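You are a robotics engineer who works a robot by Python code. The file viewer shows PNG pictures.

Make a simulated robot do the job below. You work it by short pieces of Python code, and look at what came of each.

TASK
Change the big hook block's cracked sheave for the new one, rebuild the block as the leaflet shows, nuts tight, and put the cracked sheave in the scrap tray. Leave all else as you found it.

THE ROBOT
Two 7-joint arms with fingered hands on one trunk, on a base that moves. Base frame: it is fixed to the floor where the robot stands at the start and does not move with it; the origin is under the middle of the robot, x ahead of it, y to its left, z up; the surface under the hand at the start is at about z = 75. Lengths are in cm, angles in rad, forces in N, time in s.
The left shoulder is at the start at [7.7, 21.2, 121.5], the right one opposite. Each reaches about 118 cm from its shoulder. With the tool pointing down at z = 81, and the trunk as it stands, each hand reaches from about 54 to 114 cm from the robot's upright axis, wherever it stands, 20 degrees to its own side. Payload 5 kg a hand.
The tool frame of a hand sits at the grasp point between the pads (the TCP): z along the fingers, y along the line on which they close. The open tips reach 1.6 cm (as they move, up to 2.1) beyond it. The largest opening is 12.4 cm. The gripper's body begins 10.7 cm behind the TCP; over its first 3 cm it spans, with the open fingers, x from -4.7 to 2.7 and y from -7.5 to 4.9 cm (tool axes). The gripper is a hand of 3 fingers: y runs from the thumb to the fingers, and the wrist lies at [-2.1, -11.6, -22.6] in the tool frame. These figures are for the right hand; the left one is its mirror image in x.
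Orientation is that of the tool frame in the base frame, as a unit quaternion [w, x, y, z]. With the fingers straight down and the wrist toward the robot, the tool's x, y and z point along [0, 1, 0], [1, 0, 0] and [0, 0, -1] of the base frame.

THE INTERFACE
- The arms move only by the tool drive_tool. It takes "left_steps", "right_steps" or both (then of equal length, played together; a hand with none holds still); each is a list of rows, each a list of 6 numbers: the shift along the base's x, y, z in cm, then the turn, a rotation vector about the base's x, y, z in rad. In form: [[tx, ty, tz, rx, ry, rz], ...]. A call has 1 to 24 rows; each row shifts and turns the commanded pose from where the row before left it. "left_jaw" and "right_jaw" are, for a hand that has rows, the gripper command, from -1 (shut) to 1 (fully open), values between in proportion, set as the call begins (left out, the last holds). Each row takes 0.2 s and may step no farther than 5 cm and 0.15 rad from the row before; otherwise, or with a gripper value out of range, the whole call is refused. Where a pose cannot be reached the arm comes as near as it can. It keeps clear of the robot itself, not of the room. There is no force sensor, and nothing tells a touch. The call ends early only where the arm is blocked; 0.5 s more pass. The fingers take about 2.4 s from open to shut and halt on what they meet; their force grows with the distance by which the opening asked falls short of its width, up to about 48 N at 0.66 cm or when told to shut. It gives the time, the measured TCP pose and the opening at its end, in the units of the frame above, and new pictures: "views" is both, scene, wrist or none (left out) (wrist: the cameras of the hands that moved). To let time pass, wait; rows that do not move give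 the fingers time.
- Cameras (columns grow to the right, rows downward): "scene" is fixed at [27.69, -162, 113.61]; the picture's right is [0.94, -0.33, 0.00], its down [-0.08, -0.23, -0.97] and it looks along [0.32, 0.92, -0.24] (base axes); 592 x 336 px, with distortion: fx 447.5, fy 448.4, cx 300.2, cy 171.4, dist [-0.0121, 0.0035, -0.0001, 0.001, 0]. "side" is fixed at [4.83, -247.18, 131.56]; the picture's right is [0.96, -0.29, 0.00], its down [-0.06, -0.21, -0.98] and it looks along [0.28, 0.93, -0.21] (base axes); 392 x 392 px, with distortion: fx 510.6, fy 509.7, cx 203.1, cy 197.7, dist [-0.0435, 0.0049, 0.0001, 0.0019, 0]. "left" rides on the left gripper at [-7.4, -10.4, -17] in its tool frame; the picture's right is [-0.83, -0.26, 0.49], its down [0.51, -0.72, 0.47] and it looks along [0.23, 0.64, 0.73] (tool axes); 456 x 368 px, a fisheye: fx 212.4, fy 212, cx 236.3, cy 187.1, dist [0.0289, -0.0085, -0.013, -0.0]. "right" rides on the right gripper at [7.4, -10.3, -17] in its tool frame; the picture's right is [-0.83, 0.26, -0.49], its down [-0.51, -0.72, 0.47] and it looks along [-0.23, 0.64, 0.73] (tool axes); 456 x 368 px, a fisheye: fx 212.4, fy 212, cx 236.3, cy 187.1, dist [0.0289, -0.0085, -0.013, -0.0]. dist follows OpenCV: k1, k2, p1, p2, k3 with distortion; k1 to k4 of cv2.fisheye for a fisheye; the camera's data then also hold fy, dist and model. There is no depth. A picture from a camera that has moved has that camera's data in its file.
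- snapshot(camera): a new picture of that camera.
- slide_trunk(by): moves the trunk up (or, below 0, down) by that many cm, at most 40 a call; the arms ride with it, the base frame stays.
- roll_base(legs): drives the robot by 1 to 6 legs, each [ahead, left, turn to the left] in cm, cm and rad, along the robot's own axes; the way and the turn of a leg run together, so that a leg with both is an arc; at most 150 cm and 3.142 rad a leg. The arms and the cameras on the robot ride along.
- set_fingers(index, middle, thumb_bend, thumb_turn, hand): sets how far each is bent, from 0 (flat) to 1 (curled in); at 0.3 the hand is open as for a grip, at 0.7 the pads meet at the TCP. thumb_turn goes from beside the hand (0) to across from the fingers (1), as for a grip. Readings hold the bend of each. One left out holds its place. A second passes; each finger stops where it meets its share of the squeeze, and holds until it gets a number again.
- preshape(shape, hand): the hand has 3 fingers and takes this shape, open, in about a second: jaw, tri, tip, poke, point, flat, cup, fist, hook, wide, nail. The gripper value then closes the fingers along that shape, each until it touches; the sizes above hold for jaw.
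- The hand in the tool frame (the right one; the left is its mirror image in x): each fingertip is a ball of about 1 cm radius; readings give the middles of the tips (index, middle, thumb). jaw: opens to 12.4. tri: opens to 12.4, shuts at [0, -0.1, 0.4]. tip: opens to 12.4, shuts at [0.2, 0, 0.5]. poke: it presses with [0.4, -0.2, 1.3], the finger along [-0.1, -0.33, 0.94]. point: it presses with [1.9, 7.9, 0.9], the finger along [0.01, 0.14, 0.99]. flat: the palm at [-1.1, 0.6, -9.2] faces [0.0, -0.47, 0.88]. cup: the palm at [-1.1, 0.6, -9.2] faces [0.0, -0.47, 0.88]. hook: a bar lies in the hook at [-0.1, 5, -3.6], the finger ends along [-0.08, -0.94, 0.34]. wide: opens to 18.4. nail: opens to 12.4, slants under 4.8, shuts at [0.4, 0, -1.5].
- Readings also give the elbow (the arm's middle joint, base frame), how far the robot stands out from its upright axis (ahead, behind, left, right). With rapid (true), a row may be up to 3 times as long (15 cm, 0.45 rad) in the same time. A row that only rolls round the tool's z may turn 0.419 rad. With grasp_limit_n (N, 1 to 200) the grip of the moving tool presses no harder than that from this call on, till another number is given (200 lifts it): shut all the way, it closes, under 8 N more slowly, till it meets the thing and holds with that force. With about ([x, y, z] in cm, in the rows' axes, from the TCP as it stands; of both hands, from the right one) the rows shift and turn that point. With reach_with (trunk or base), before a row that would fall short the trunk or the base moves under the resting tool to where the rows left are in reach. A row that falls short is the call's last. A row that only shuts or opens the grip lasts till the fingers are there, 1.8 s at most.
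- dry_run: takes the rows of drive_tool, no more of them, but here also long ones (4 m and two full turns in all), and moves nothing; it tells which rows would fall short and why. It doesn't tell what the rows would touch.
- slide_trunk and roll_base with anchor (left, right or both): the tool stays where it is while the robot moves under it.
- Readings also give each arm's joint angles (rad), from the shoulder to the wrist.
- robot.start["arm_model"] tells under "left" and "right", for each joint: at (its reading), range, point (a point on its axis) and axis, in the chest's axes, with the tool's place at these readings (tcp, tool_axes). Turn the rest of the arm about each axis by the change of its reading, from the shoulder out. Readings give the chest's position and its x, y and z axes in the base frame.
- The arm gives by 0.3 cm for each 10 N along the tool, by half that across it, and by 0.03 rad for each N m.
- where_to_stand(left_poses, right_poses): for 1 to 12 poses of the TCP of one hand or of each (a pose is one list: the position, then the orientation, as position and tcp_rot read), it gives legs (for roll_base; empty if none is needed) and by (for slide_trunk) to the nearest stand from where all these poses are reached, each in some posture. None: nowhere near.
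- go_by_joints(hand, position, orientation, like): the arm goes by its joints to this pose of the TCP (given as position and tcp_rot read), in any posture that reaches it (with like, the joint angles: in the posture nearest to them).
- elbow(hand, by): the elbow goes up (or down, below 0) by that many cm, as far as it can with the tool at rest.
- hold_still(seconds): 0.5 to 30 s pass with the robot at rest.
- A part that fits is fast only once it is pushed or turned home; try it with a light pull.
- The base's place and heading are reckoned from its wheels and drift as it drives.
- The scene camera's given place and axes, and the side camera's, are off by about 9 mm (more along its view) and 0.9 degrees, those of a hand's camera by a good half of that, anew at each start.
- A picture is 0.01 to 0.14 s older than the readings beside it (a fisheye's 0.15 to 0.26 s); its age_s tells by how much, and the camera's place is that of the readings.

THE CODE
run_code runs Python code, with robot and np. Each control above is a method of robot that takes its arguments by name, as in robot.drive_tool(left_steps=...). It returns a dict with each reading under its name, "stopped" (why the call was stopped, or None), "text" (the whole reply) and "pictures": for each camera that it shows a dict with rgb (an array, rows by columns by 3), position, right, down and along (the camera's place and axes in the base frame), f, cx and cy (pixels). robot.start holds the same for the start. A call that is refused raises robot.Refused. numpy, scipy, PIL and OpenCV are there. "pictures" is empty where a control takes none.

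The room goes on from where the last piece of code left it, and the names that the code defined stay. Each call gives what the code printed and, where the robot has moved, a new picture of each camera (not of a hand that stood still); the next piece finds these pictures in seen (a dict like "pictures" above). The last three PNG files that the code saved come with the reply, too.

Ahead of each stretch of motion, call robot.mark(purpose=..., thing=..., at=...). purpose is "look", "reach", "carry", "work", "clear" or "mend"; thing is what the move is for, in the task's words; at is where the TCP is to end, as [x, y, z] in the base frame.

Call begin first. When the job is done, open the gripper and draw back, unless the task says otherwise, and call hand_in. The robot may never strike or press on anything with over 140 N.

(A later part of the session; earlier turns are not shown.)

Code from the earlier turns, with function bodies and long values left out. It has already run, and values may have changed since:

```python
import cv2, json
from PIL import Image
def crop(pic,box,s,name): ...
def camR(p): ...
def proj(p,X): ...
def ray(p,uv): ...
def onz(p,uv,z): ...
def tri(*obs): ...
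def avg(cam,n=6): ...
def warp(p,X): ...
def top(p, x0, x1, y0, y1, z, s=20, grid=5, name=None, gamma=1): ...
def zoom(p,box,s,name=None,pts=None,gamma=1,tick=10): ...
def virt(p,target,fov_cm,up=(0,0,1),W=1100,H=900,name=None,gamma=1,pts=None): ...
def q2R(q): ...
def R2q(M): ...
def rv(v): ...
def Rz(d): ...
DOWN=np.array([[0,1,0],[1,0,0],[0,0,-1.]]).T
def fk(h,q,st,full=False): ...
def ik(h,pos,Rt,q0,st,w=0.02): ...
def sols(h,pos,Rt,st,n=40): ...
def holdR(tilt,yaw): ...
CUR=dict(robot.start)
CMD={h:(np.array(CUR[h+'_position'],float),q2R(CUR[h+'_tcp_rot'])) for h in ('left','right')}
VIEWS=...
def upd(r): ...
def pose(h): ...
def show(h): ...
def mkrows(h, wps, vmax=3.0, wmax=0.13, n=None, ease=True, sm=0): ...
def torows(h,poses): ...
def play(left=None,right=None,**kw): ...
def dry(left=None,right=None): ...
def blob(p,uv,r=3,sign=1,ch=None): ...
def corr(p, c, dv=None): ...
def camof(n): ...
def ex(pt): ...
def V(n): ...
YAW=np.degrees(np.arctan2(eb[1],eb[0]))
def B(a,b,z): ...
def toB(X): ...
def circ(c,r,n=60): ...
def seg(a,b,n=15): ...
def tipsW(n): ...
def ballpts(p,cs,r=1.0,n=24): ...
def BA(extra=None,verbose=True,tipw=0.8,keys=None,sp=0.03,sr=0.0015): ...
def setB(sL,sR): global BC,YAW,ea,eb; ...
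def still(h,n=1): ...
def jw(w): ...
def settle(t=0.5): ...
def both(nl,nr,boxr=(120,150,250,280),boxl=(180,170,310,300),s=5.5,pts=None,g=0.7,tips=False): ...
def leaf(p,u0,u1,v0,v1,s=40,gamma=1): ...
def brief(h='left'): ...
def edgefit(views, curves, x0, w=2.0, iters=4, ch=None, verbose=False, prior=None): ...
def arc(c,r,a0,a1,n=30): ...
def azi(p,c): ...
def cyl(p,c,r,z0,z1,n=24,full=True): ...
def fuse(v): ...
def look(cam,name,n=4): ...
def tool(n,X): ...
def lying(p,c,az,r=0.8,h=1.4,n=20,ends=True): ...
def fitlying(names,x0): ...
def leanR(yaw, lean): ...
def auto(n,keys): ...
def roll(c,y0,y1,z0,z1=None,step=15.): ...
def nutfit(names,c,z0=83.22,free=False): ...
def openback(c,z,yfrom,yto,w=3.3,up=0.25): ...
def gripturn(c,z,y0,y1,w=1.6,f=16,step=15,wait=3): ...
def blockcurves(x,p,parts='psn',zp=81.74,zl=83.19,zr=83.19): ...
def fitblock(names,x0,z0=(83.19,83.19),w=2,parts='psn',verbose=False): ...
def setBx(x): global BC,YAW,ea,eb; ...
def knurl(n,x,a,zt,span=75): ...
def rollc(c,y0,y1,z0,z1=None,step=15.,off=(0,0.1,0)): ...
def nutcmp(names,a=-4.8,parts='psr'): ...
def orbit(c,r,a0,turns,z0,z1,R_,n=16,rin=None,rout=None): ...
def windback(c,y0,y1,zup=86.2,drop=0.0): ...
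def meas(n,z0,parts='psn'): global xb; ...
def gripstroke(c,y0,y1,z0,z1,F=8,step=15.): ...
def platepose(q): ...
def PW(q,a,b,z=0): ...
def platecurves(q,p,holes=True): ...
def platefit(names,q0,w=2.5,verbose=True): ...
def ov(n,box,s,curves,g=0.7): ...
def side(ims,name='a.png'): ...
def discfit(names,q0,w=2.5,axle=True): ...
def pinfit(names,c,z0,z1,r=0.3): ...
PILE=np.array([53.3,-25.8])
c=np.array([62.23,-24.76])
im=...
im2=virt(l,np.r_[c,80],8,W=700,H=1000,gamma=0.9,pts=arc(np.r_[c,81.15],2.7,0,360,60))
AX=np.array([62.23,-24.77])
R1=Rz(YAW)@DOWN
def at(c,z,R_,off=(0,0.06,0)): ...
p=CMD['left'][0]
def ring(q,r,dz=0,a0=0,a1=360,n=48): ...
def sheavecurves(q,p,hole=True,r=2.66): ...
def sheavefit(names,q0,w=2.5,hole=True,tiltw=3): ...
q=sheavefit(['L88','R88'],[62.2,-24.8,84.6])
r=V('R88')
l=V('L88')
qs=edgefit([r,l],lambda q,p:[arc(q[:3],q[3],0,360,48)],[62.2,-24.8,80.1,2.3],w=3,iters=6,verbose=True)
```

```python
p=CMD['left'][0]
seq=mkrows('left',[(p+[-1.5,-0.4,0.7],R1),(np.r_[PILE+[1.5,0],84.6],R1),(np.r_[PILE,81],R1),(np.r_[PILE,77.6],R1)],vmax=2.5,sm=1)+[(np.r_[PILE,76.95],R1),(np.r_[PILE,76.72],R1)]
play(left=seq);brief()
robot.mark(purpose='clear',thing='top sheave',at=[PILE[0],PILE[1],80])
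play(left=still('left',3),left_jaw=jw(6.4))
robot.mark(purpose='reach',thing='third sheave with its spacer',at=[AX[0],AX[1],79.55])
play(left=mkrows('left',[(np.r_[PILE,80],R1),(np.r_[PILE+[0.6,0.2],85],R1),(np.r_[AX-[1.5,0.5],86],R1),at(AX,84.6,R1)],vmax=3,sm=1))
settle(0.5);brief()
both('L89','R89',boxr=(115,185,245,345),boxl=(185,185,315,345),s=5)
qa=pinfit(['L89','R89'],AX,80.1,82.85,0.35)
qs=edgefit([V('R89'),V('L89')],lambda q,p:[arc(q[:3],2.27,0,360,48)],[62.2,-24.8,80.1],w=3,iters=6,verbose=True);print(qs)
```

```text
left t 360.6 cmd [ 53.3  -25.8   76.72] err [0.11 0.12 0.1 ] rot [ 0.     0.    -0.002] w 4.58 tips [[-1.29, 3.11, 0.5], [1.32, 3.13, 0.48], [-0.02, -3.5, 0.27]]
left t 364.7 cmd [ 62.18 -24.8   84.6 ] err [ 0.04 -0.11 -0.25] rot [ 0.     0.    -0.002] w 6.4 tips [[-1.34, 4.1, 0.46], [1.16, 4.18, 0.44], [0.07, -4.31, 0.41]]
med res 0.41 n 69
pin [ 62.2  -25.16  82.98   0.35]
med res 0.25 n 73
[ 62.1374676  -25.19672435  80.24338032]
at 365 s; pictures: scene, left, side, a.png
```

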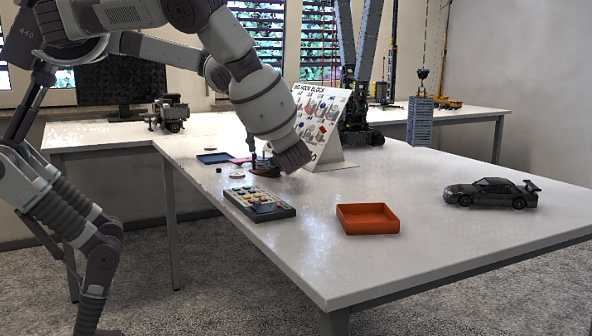

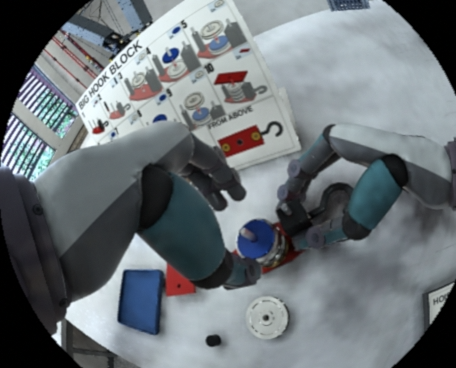

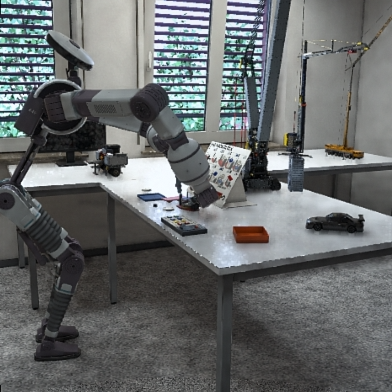

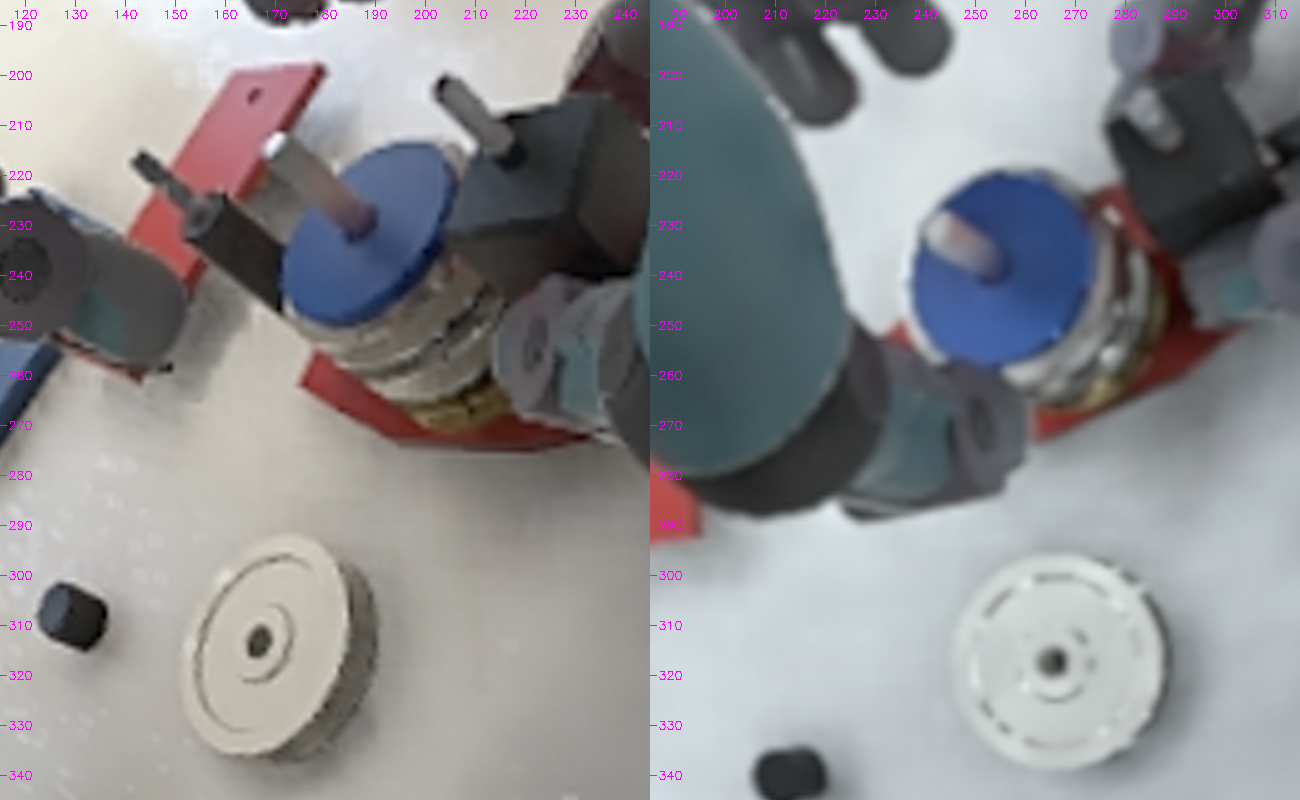

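```python
q4=sheavefit(['L89','R89'],[53.4,-25.8,76.15])
AX=np.array([62.2,-24.92]);R1=Rz(YAW)@DOWN
play(left=mkrows('left',[at(AX,79.62,R1,(0,-0.03,0))],n=5))
play(left=still('left',3),left_jaw=-1,grasp_limit_n=4)
brief();both('L90','R90',boxr=(135,185,245,285),boxl=(185,180,315,295),s=5.5);print([toB(t) for t in tipsW('L90')])
```

```text
med res 0.30 n 143
sheave [ 53.14 -25.6   75.7 ] tilt [ 0.6 -4.8] in tool [ 3.42 -8.38  8.68]
left t 367.5 cmd [ 62.23 -24.91  79.62] err [ 0.08  0.12 -0.21] rot [ 0.003  0.001 -0.004] w 4.75 tips [[-1.27, 3.16, 0.46], [1.21, 3.28, 0.38], [-0.06, -3.47, 0.42]]
[array([ 1.21,  3.09, 79.02]), array([-1.27,  3.22, 79.1 ]), array([-3.000e-02, -3.530e+00,  7.906e+01])]
at 367 s; pictures: scene, left, side, a.png
```

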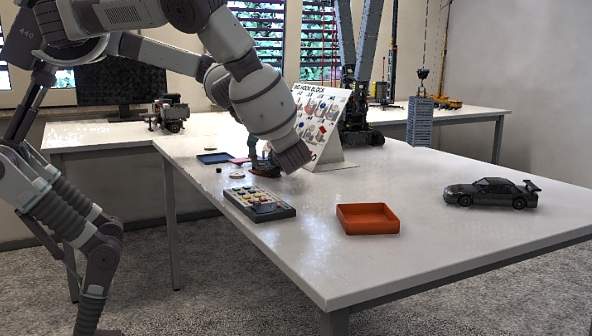

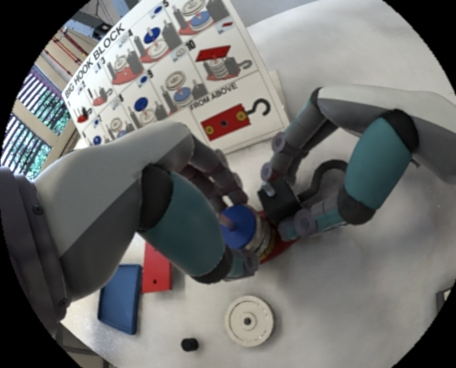

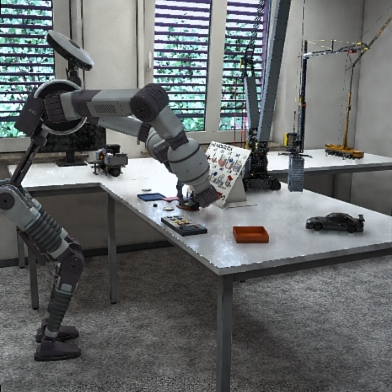

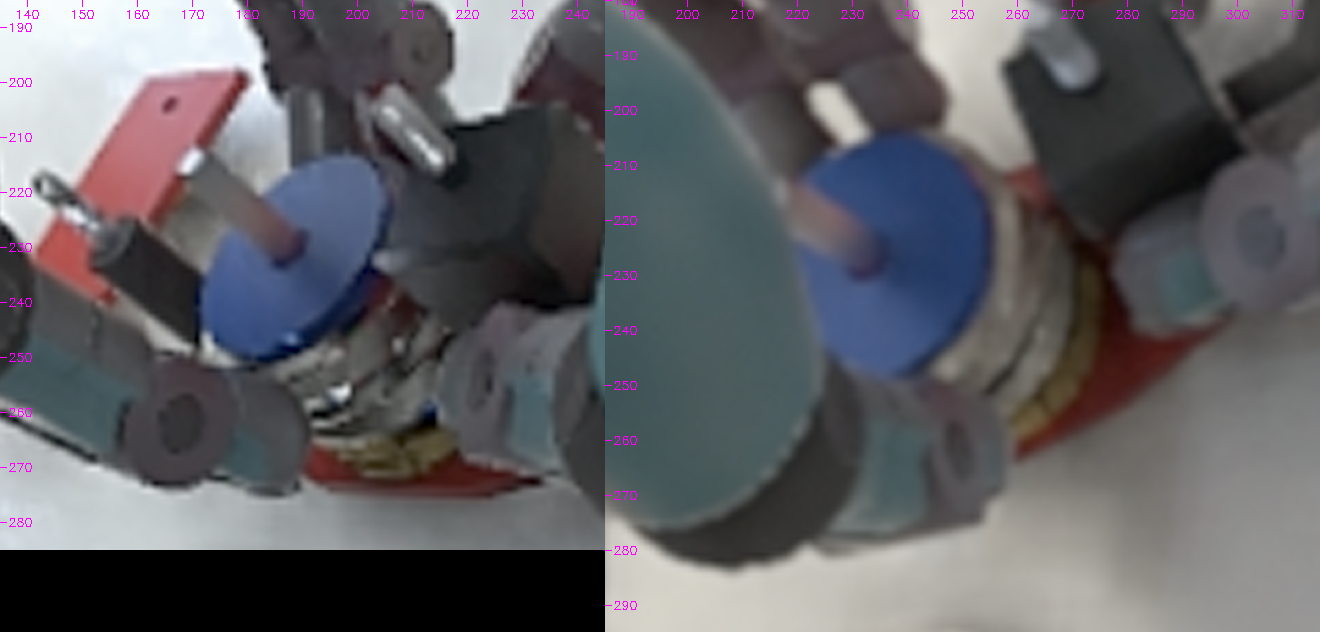

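```python
print(onz(V('L89'),np.array([265.6,317.2]),76.15),onz(V('L90'),np.array([248.3,321.5]),76.15),onz(V('R89'),np.array([167,313.3]),76.15))
robot.mark(purpose='carry',thing='third sheave with its spacer',at=[PILE[0],PILE[1],77.1])
p=CMD['left'][0]
play(left=[(p+[0,0,d],R1) for d in (0.25,0.7,1.4,2.2,3.0,3.8,4.6,5.2)])
brief();both('L91','R91',boxr=(115,165,245,285),boxl=(185,170,315,295),s=5.5)
```

```text
[ 53.35387692 -25.87551814  76.15      ] [ 53.27900052 -25.92702361  76.15      ] [ 53.21123865 -26.00757565  76.15      ]
left t 369.3 cmd [ 62.23 -24.91  84.82] err [-0.15 -0.06  0.04] rot [ 0.     0.    -0.004] w 4.76 tips [[-1.27, 3.16, 0.46], [1.2, 3.23, 0.4], [-0.08, -3.52, 0.33]]
at 369 s; pictures: scene, left, side, a.png
```

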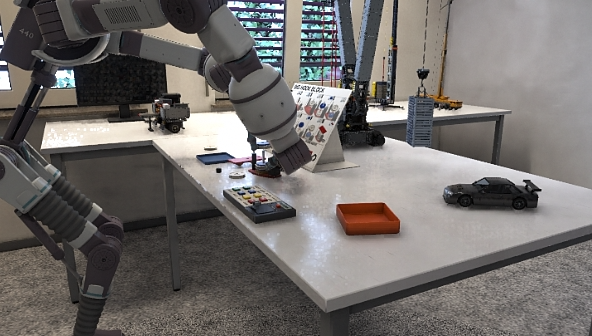

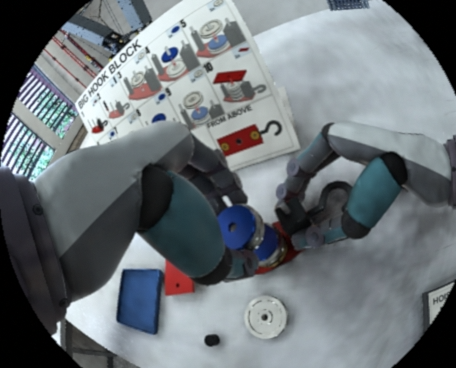

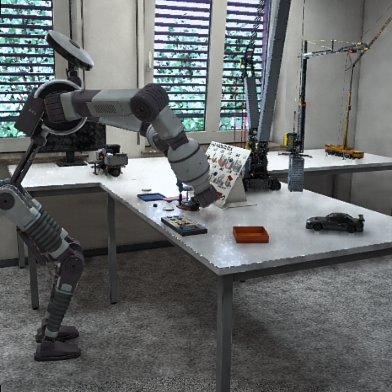

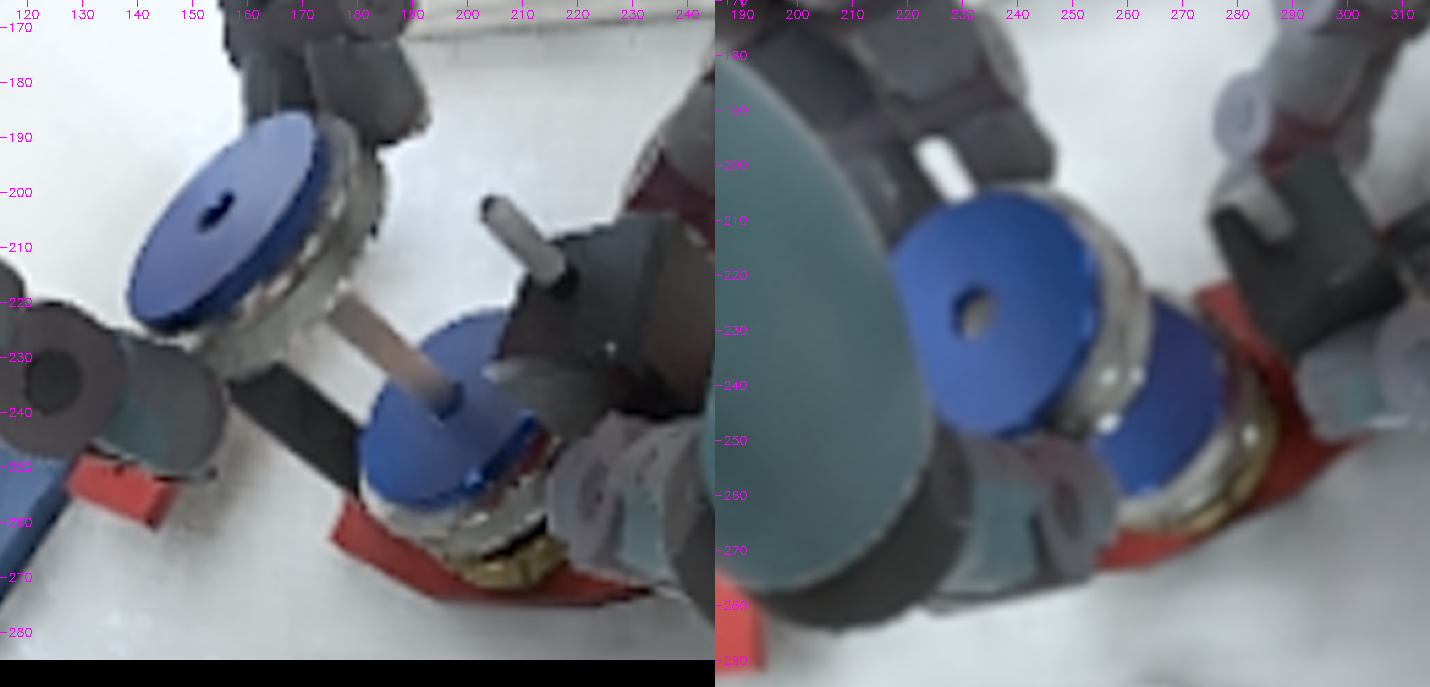

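```python
PILE=np.array([53.3,-25.9])
def carry_down(c,z,R_,zc=85.2,off=(0,-0.03,0)):
    p=CMD['left'][0];t=at(c,z,R_,off)[0];d=t[:2]-p[:2];u=d/np.linalg.norm(d)
    return mkrows('left',[(np.r_[p[:2]+1.5*u,zc],R_),(np.r_[t[:2]-1.5*u,zc-0.5],R_),(np.r_[t[:2],max(z+3.5,81)],R_),(np.r_[t[:2],z+1.0],R_)],vmax=2.3,sm=1)+[(t+[0,0,0.35],R_),(t+[0,0,0.05],R_),(t,R_)]
def to_axle(z=84.6,zc=86):
    p,R_=CMD['left'];d=AX-p[:2];u=d/np.linalg.norm(d)
    return mkrows('left',[(np.r_[p[:2],max(p[2]+3,81.5)],R_),(np.r_[p[:2]+0.7*u,zc-0.7],R_),(np.r_[AX-1.5*u,zc],R1),at(AX,z,R1,(0,-0.03,0))],vmax=3,sm=1)
play(left=carry_down(PILE,77.2,R1));brief()
robot.mark(purpose='clear',thing='third sheave with its spacer',at=[PILE[0],PILE[1],81])
play(left=still('left',3),left_jaw=jw(6.4))
robot.mark(purpose='reach',thing='second sheave with its spacer',at=[AX[0],AX[1],78.05])
play(left=to_axle(83))
settle(0.5);brief()
both('L92','R92',boxr=(115,185,245,345),boxl=(185,185,315,345),s=5)
qs=edgefit([V('R92'),V('L92')],lambda q,p:[arc(q[:3],2.27,0,360,48)],[62.2,-24.8,78.6],w=3,iters=6,verbose=True);print(qs)
```

```text
left t 371.9 cmd [ 53.33 -25.89  77.2 ] err [-0.2   0.11  0.1 ] rot [ 0.002  0.003 -0.004] w 4.76 tips [[-1.27, 3.16, 0.46], [1.2, 3.23, 0.4], [-0.08, -3.52, 0.33]]
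left t 376.3 cmd [ 62.23 -24.91  83.  ] err [-0.02  0.01  0.17] rot [ 0.003  0.001 -0.004] w 6.38 tips [[-1.2, 4.13, 0.49], [1.2, 4.21, 0.51], [0.01, -4.32, 0.46]]
med res 0.27 n 57
[ 62.11230866 -25.12042988  78.73947366]
at 376 s; pictures: scene, left, side, a.png
```

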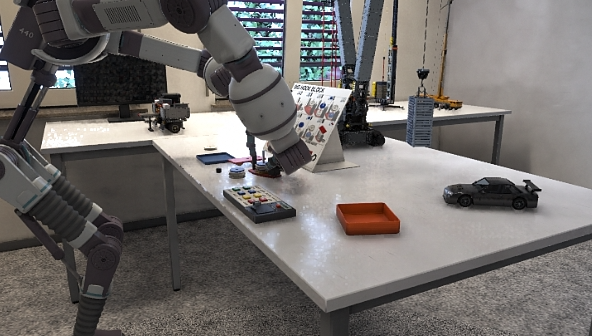

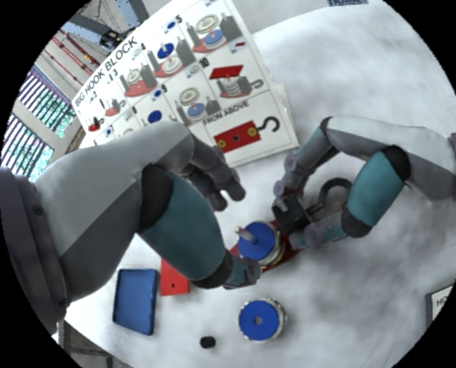

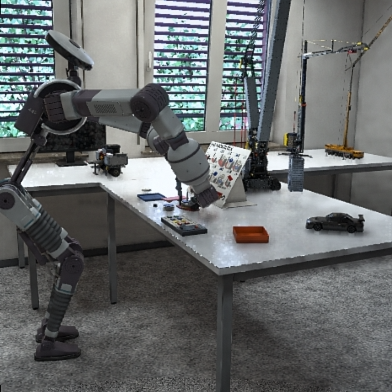

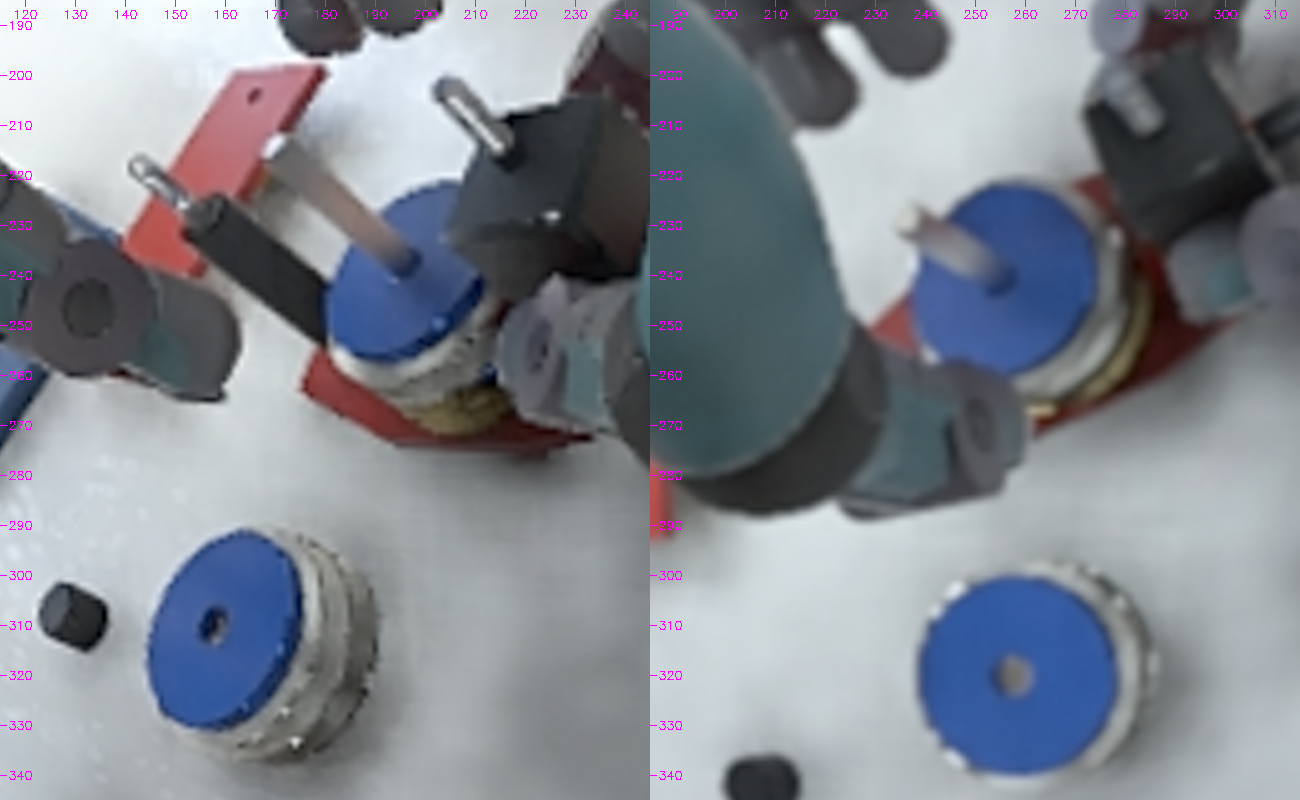

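```python
qp=edgefit([V('R92'),V('L92')],lambda q,p:[arc(q[:3],2.27,0,360,48),arc(q[:3],0.47,0,360,16)],[53.3,-25.9,77.65],w=3,iters=6,verbose=True);print(qp)
AX=np.array([62.16,-24.98])
play(left=mkrows('left',[at(AX,78.1,R1,(0,-0.03,0))],n=5))
play(left=still('left',3),left_jaw=-1,grasp_limit_n=4)
brief();look('left','L93');look('right','R93');print([toB(t) for t in tipsW('L93')])
robot.mark(purpose='carry',thing='second sheave with its spacer',at=[PILE[0],PILE[1],78.6])
p=CMD['left'][0]
if 4.3<CUR['left_grip_width']<5.1:
    play(left=[(p+[0,0,d],R1) for d in (0.25,0.7,1.5,2.4,3.4,4.4,5.3,6.1,6.6)])
brief();both('L94','R94',boxr=(115,165,245,285),boxl=(185,170,315,295),s=5.5)
```

```text
med res 0.28 n 101
[ 53.27232698 -26.15463827  77.65706989]
left t 379.2 cmd [ 62.19 -24.97  78.1 ] err [0.05 0.18 0.13] rot [ 0.003  0.001 -0.004] w 4.82 tips [[-1.19, 3.2, 0.53], [1.2, 3.35, 0.57], [-0.01, -3.47, 0.33]]
[array([ 1.13,  3.06, 77.68]), array([-1.26,  3.22, 77.65]), array([-7.000e-02, -3.600e+00,  7.789e+01])]
left t 381.4 cmd [ 62.19 -24.97  84.7 ] err [-0.12  0.09 -0.01] rot [ 0.003  0.001 -0.004] w 4.76 tips [[-1.19, 3.2, 0.53], [1.2, 3.35, 0.57], [-0.01, -3.47, 0.33]]
at 381 s; pictures: scene, left, side, a.png
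```

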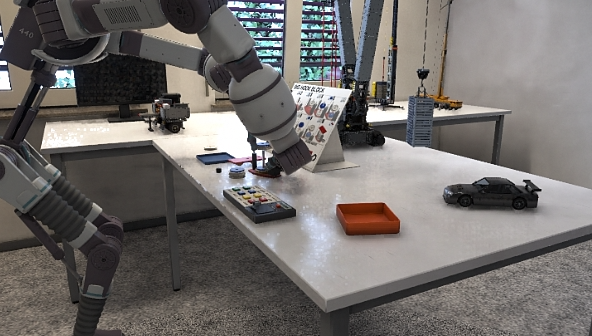

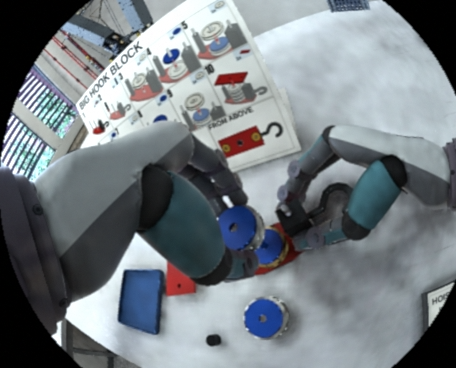

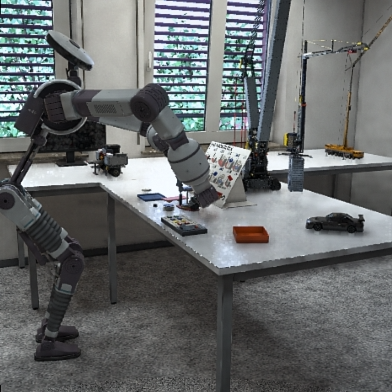

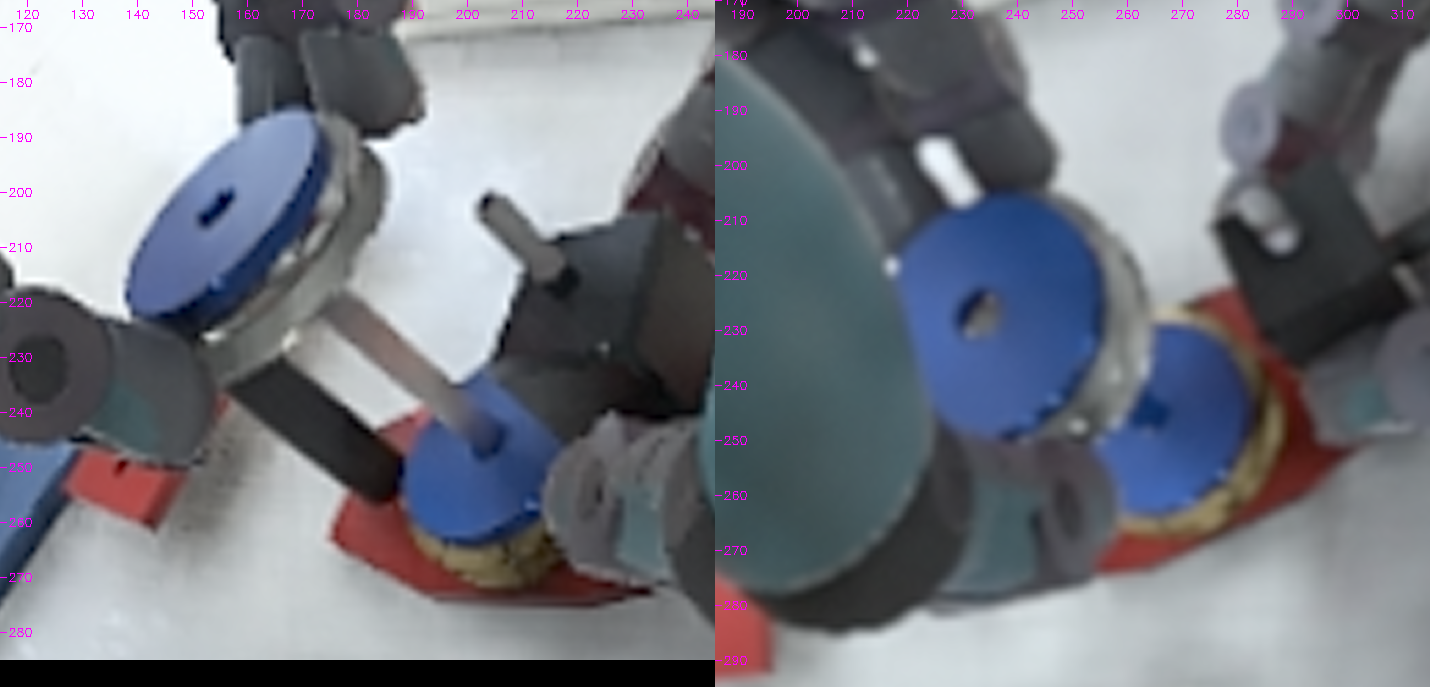

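```python
PILE=np.array([53.3,-26.05])
play(left=carry_down(PILE,78.72,R1));brief()
robot.mark(purpose='clear',thing='second sheave with its spacer',at=[PILE[0],PILE[1],82])
play(left=still('left',3),left_jaw=jw(6.4))
robot.mark(purpose='reach',thing='cracked sheave with its spacer',at=[AX[0],AX[1],77])
play(left=to_axle(81.5))
settle(0.5);brief()
both('L95','R95',boxr=(115,185,245,345),boxl=(185,185,315,345),s=5)
qs=edgefit([V('R95'),V('L95')],lambda q,p:[arc(q[:3],2.27,0,360,48)],[62.2,-24.9,77.15],w=3,iters=6,verbose=True);print(qs)
r=V('R95');l=V('L95')
side([virt(r,np.r_[AX,76],11,W=800,H=700,gamma=0.7),top(l,54,70,-33,-17,75.58,s=44,grid=1,gamma=0.8)],'b.png')
```

```text
left t 383.7 cmd [ 53.33 -26.04  78.72] err [ 0.02  0.2  -0.12] rot [ 0.003  0.001 -0.004] w 4.76 tips [[-1.19, 3.2, 0.53], [1.2, 3.35, 0.57], [-0.01, -3.47, 0.33]]
left t 388.2 cmd [ 62.19 -24.97  81.5 ] err [0.02 0.01 0.  ] rot [ 0.003  0.001 -0.004] w 6.32 tips [[-1.26, 4.12, 0.58], [1.17, 4.15, 0.52], [-0.06, -4.27, 0.34]]
med res 0.26 n 67
[ 62.12196743 -25.07003786  77.22938781]
at 388 s; pictures: scene, left, side, a.png, b.png
```

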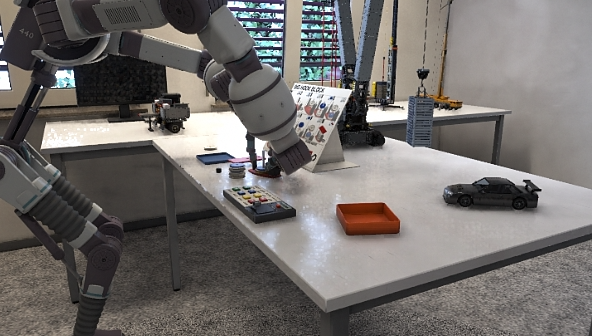

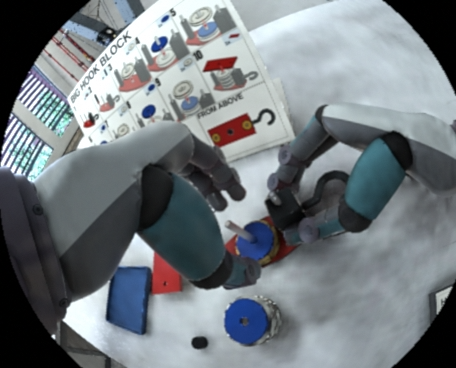

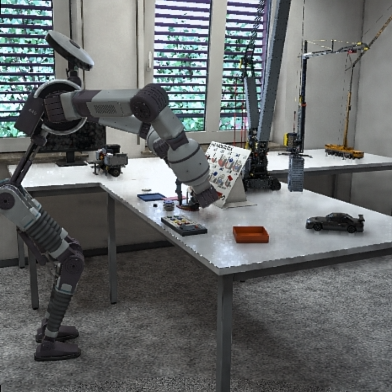

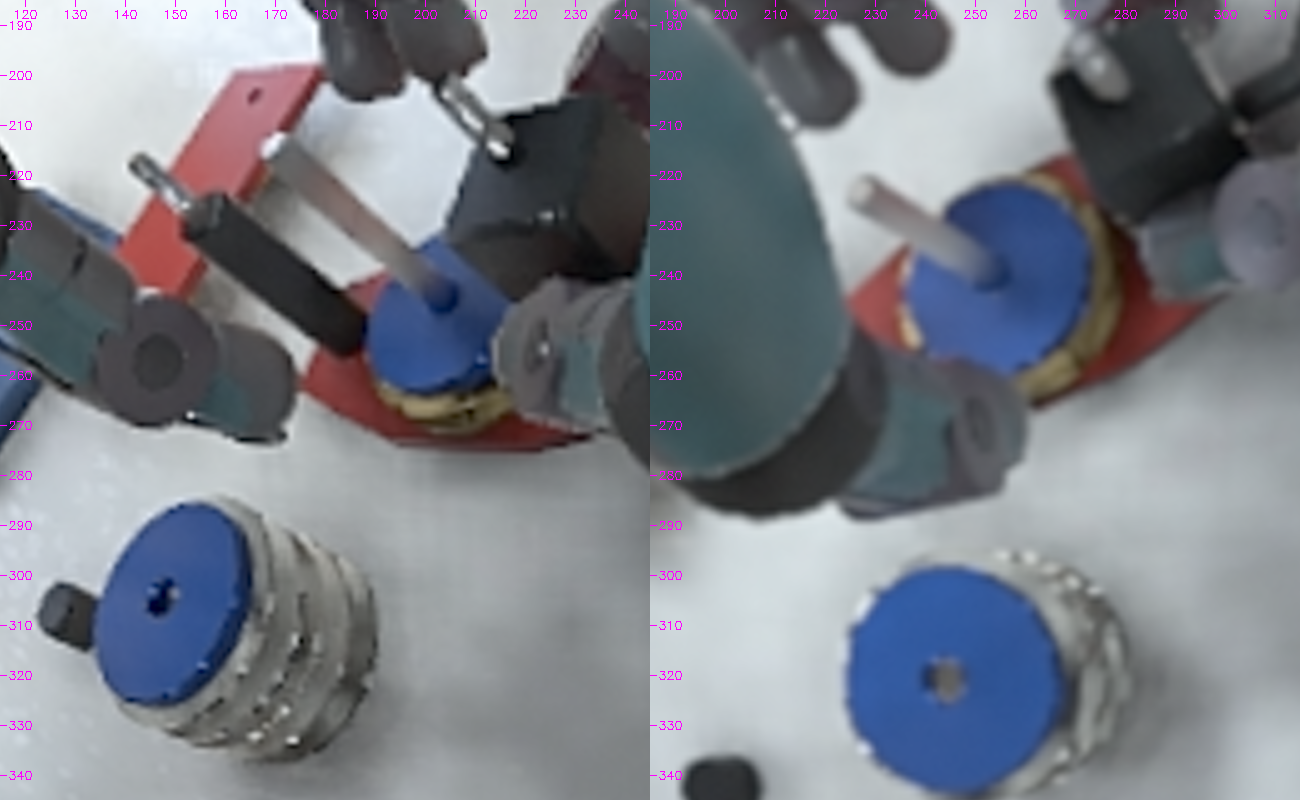

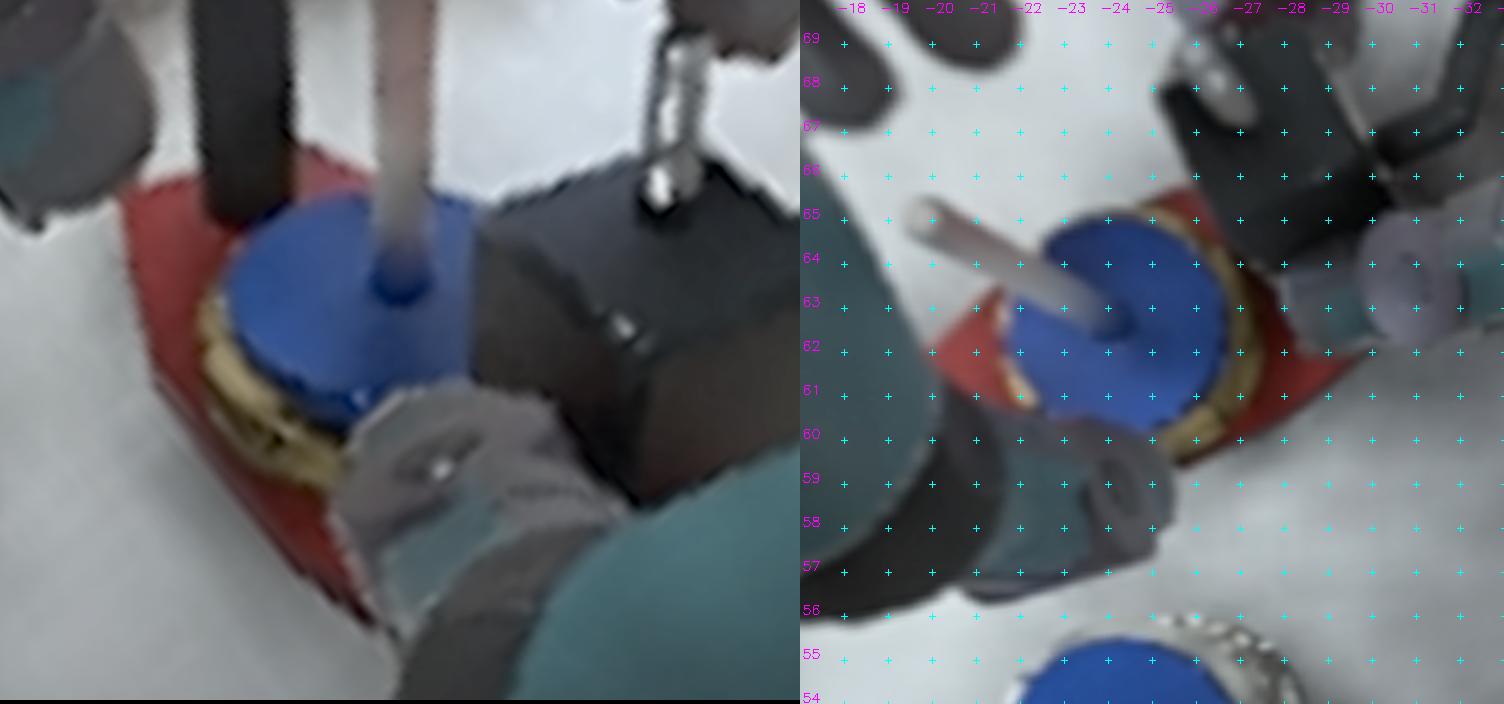

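```python
AX=np.array([62.14,-25.02])
play(left=mkrows('left',[at(AX,76.92,R1,(0,-0.03,0))],n=5))
play(left=still('left',3),left_jaw=-1,grasp_limit_n=4)
brief();look('left','L96');look('right','R96');print([toB(t) for t in tipsW('L96')])
robot.mark(purpose='carry',thing='cracked sheave with its spacer',at=[54,15.5,76.75])
p=CMD['left'][0]
if 4.3<CUR['left_grip_width']<5.1:
    play(left=[(p+[0,0,d],R1) for d in (0.25,0.7,1.5,2.5,3.6,4.8,6.0,7.0,7.7,8.1)])
brief();both('L97','R97',boxr=(115,165,245,285),boxl=(185,170,315,295),s=5.5)
NEW=np.array([51.1,20.5])
for yw in (0,26.6,-30,60):
    R_=Rz(yw)@DOWN;c=NEW-5.7*R_[:2,0]
    print(yw,c);dry(left=[(np.r_[c,85],R_),(np.r_[c,76.7],R_),(np.r_[NEW,76.7],R_)])
```

```text
left t 391.3 cmd [ 62.17 -25.01  76.92] err [-0.13  0.09 -0.06] rot [ 0.003 -0.002 -0.004] w 4.83 tips [[-1.33, 3.4, 0.53], [1.18, 3.58, 0.51], [0.0, -3.31, 0.34]]
[array([ 1.34,  3.1 , 76.3 ]), array([-1.17,  3.29, 76.33]), array([-1.000e-02, -3.600e+00,  7.648e+01])]
left t 393.7 cmd [ 62.17 -25.01  85.02] err [-0.09 -0.03  0.16] rot [ 0.002 -0.001 -0.004] w 4.66 tips [[-1.25, 3.44, 0.52], [1.18, 3.58, 0.51], [0.03, -3.29, 0.44]]
0 [51.1 14.8]
left hand would fall short: row 1 (row 1: joint 4 at its end (1 is at the shoulder); short by 1.2 cm and 0.017 rad; another posture of the arm reaches the last pose; with reach_with the robot looks for a place from which the rows are in reach)
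left fingertips at the last pose, as now bent (base frame): [[54.5, 19.3, 76.2], [54.5, 21.7, 76.2], [47.7, 20.5, 76.3]]
26.6 [53.6522268  15.40332085]
every row is in reach
left fingertips at the last pose, as now bent (base frame): [[54.6, 21.0, 76.2], [53.6, 23.2, 76.2], [48.1, 19.0, 76.3]]
-30 [48.25      15.5636552]
left hand would fall short: row 1 (row 1: joint 4 at its end (1 is at the shoulder); short by 4.7 cm and 0.105 rad; another posture of the arm reaches the last pose; with reach_with the robot looks for a place from which the rows are in reach)
left fingertips at the last pose, as now bent (base frame): [[53.4, 17.8, 76.2], [54.7, 19.8, 76.2], [48.2, 22.2, 76.3]]
60 [56.0363448 17.65     ]
every row is in reach
left fingertips at the last pose, as now bent (base frame): [[53.8, 22.9, 76.2], [51.8, 24.2, 76.2], [49.4, 17.7, 76.3]]
at 394 s; pictures: scene, left, side, a.png
```

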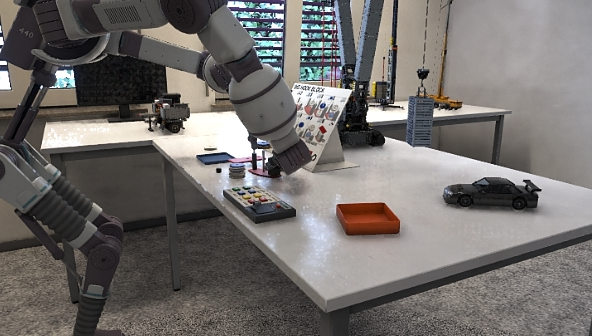

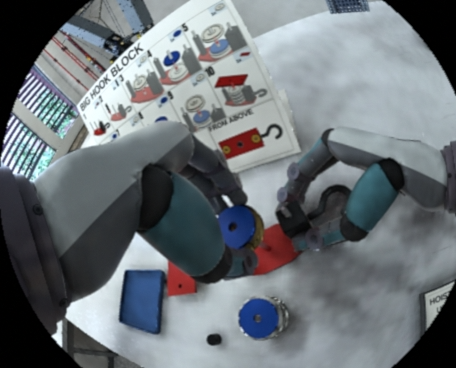

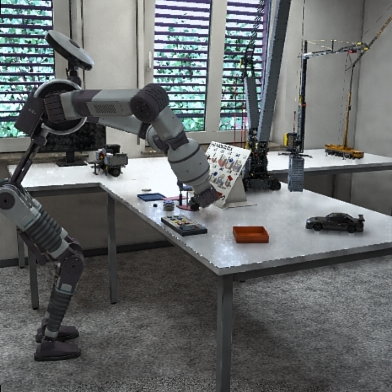

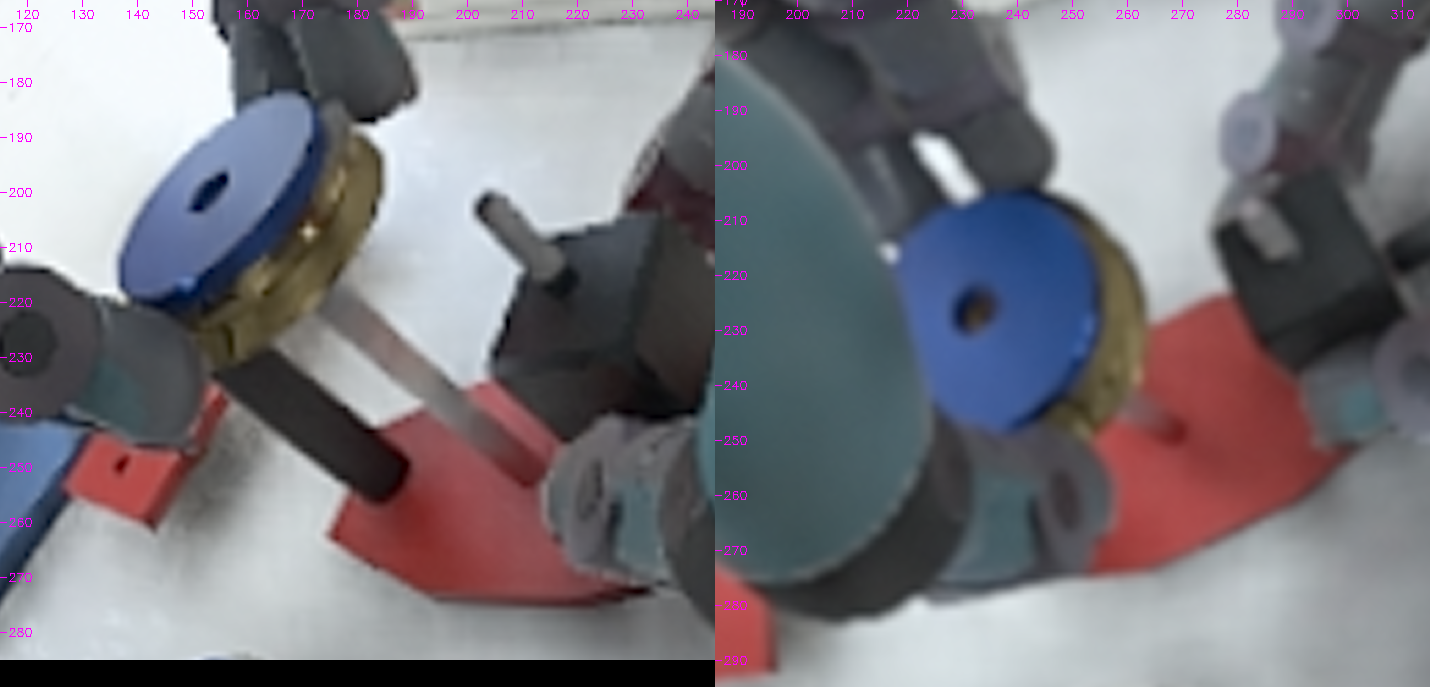

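```python
R2=Rz(50)@DOWN;C2=NEW-6.0*R2[:2,0];print(C2)
robot.mark(purpose='carry',thing='cracked sheave with its spacer',at=[C2[0],C2[1],76.75])
p=CMD['left'][0]
seq=mkrows('left',[(p+[-0.3,2,1.0],R1),(p+[-1.5,10,1.0],Rz(32)@DOWN),(np.r_[C2+[0.6,-5],83],Rz(48)@DOWN),(np.r_[C2,79.5],R2)],vmax=3.5,sm=2)
dry(left=seq);play(left=seq);settle(0.5);brief();print(CUR['left_joint angles'])
look('left','L98');look('right','R98')
side([zoom(V('L98'),(130,160,300,330),5,gamma=0.8),zoom(V('R98'),(80,170,160,250),8,gamma=0.8)])
```

```text
[55.69626666 16.64327434]
every row is in reach
left fingertips at the last pose, as now bent (base frame): [[58.7, 18.5, 79.0], [57.0, 20.1, 79.0], [53.5, 14.1, 79.1]]
left t 397.5 cmd [55.7  16.64 79.5 ] err [-0.11  0.1  -0.07] rot [-0.001  0.003  0.   ] w 4.66 tips [[-1.25, 3.44, 0.52], [1.18, 3.58, 0.51], [0.03, -3.29, 0.44]]
[2.047, 0.719, -2.056, 2.279, 0.84, -1.742, 2.543]
at 397 s; pictures: scene, left, side, a.png
```

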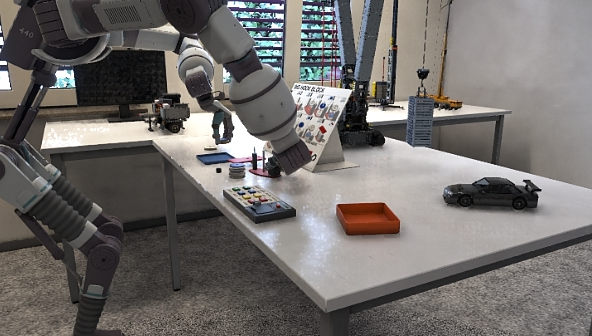

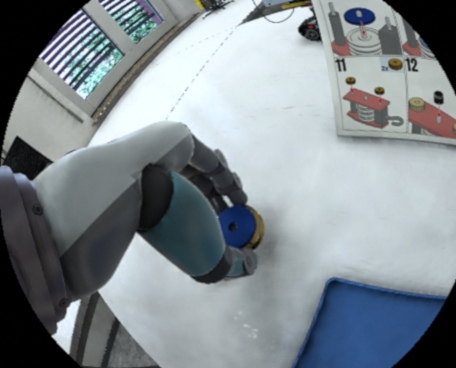

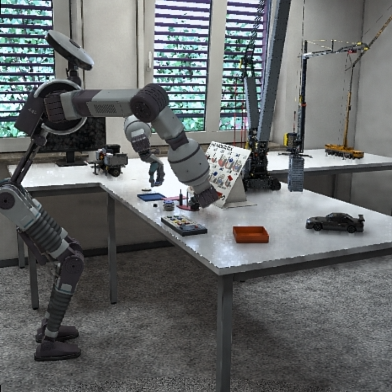

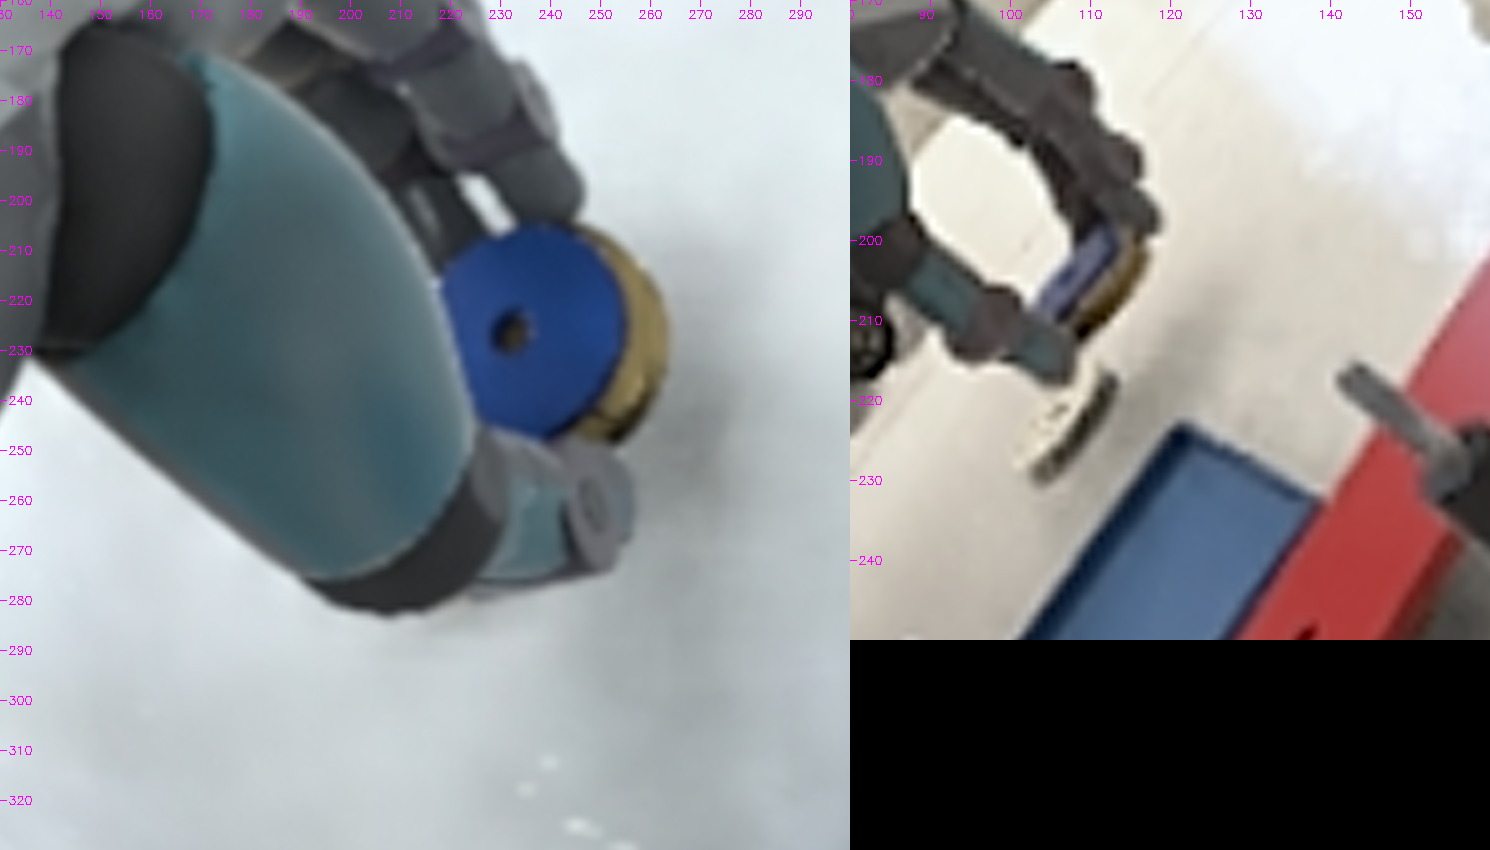

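```python
ims=[];names=['L58','L61','L63','L68','L70','L74','R84','R98']
for n in names:
    v=V(n);im=virt(v,np.r_[NEW,75.8],9,W=330,H=260,gamma=1.3,pts=np.vstack([arc(np.r_[NEW,76.13],2.63,0,360,24),np.r_[NEW,76.13]]));cv2.putText(im,n,(5,20),0,0.6,(255,0,255),2);ims.append(im)
Image.fromarray(np.vstack([np.hstack(ims[:4]),np.hstack(ims[4:])])).save('a.png')
for n in names:
    q=edgefit([V(n)],lambda q,p:sheavecurves([q[0],q[1],76.13,0,0],p,False,2.63),list(NEW),w=1.5,iters=5);print(n,q.round(2))
print([k for k in VIEWS if k[0]=='L' and np.linalg.norm(np.asarray(VIEWS[k]['position'])-np.r_[NEW,76])<40])
```

```text
L58 [51.22 20.48]
L61 [51.34 19.91]
L63 [51.45 19.95]
L68 [51.37 20.03]
L70 [51.3  19.96]
L74 [51.27 21.11]
R84 [50.82 19.98]
R98 [50.89 20.07]
['L20', 'L27', 'L28', 'L29', 'L30', 'L84', 'L85', 'L98']
at 397 s; pictures: a.png
```

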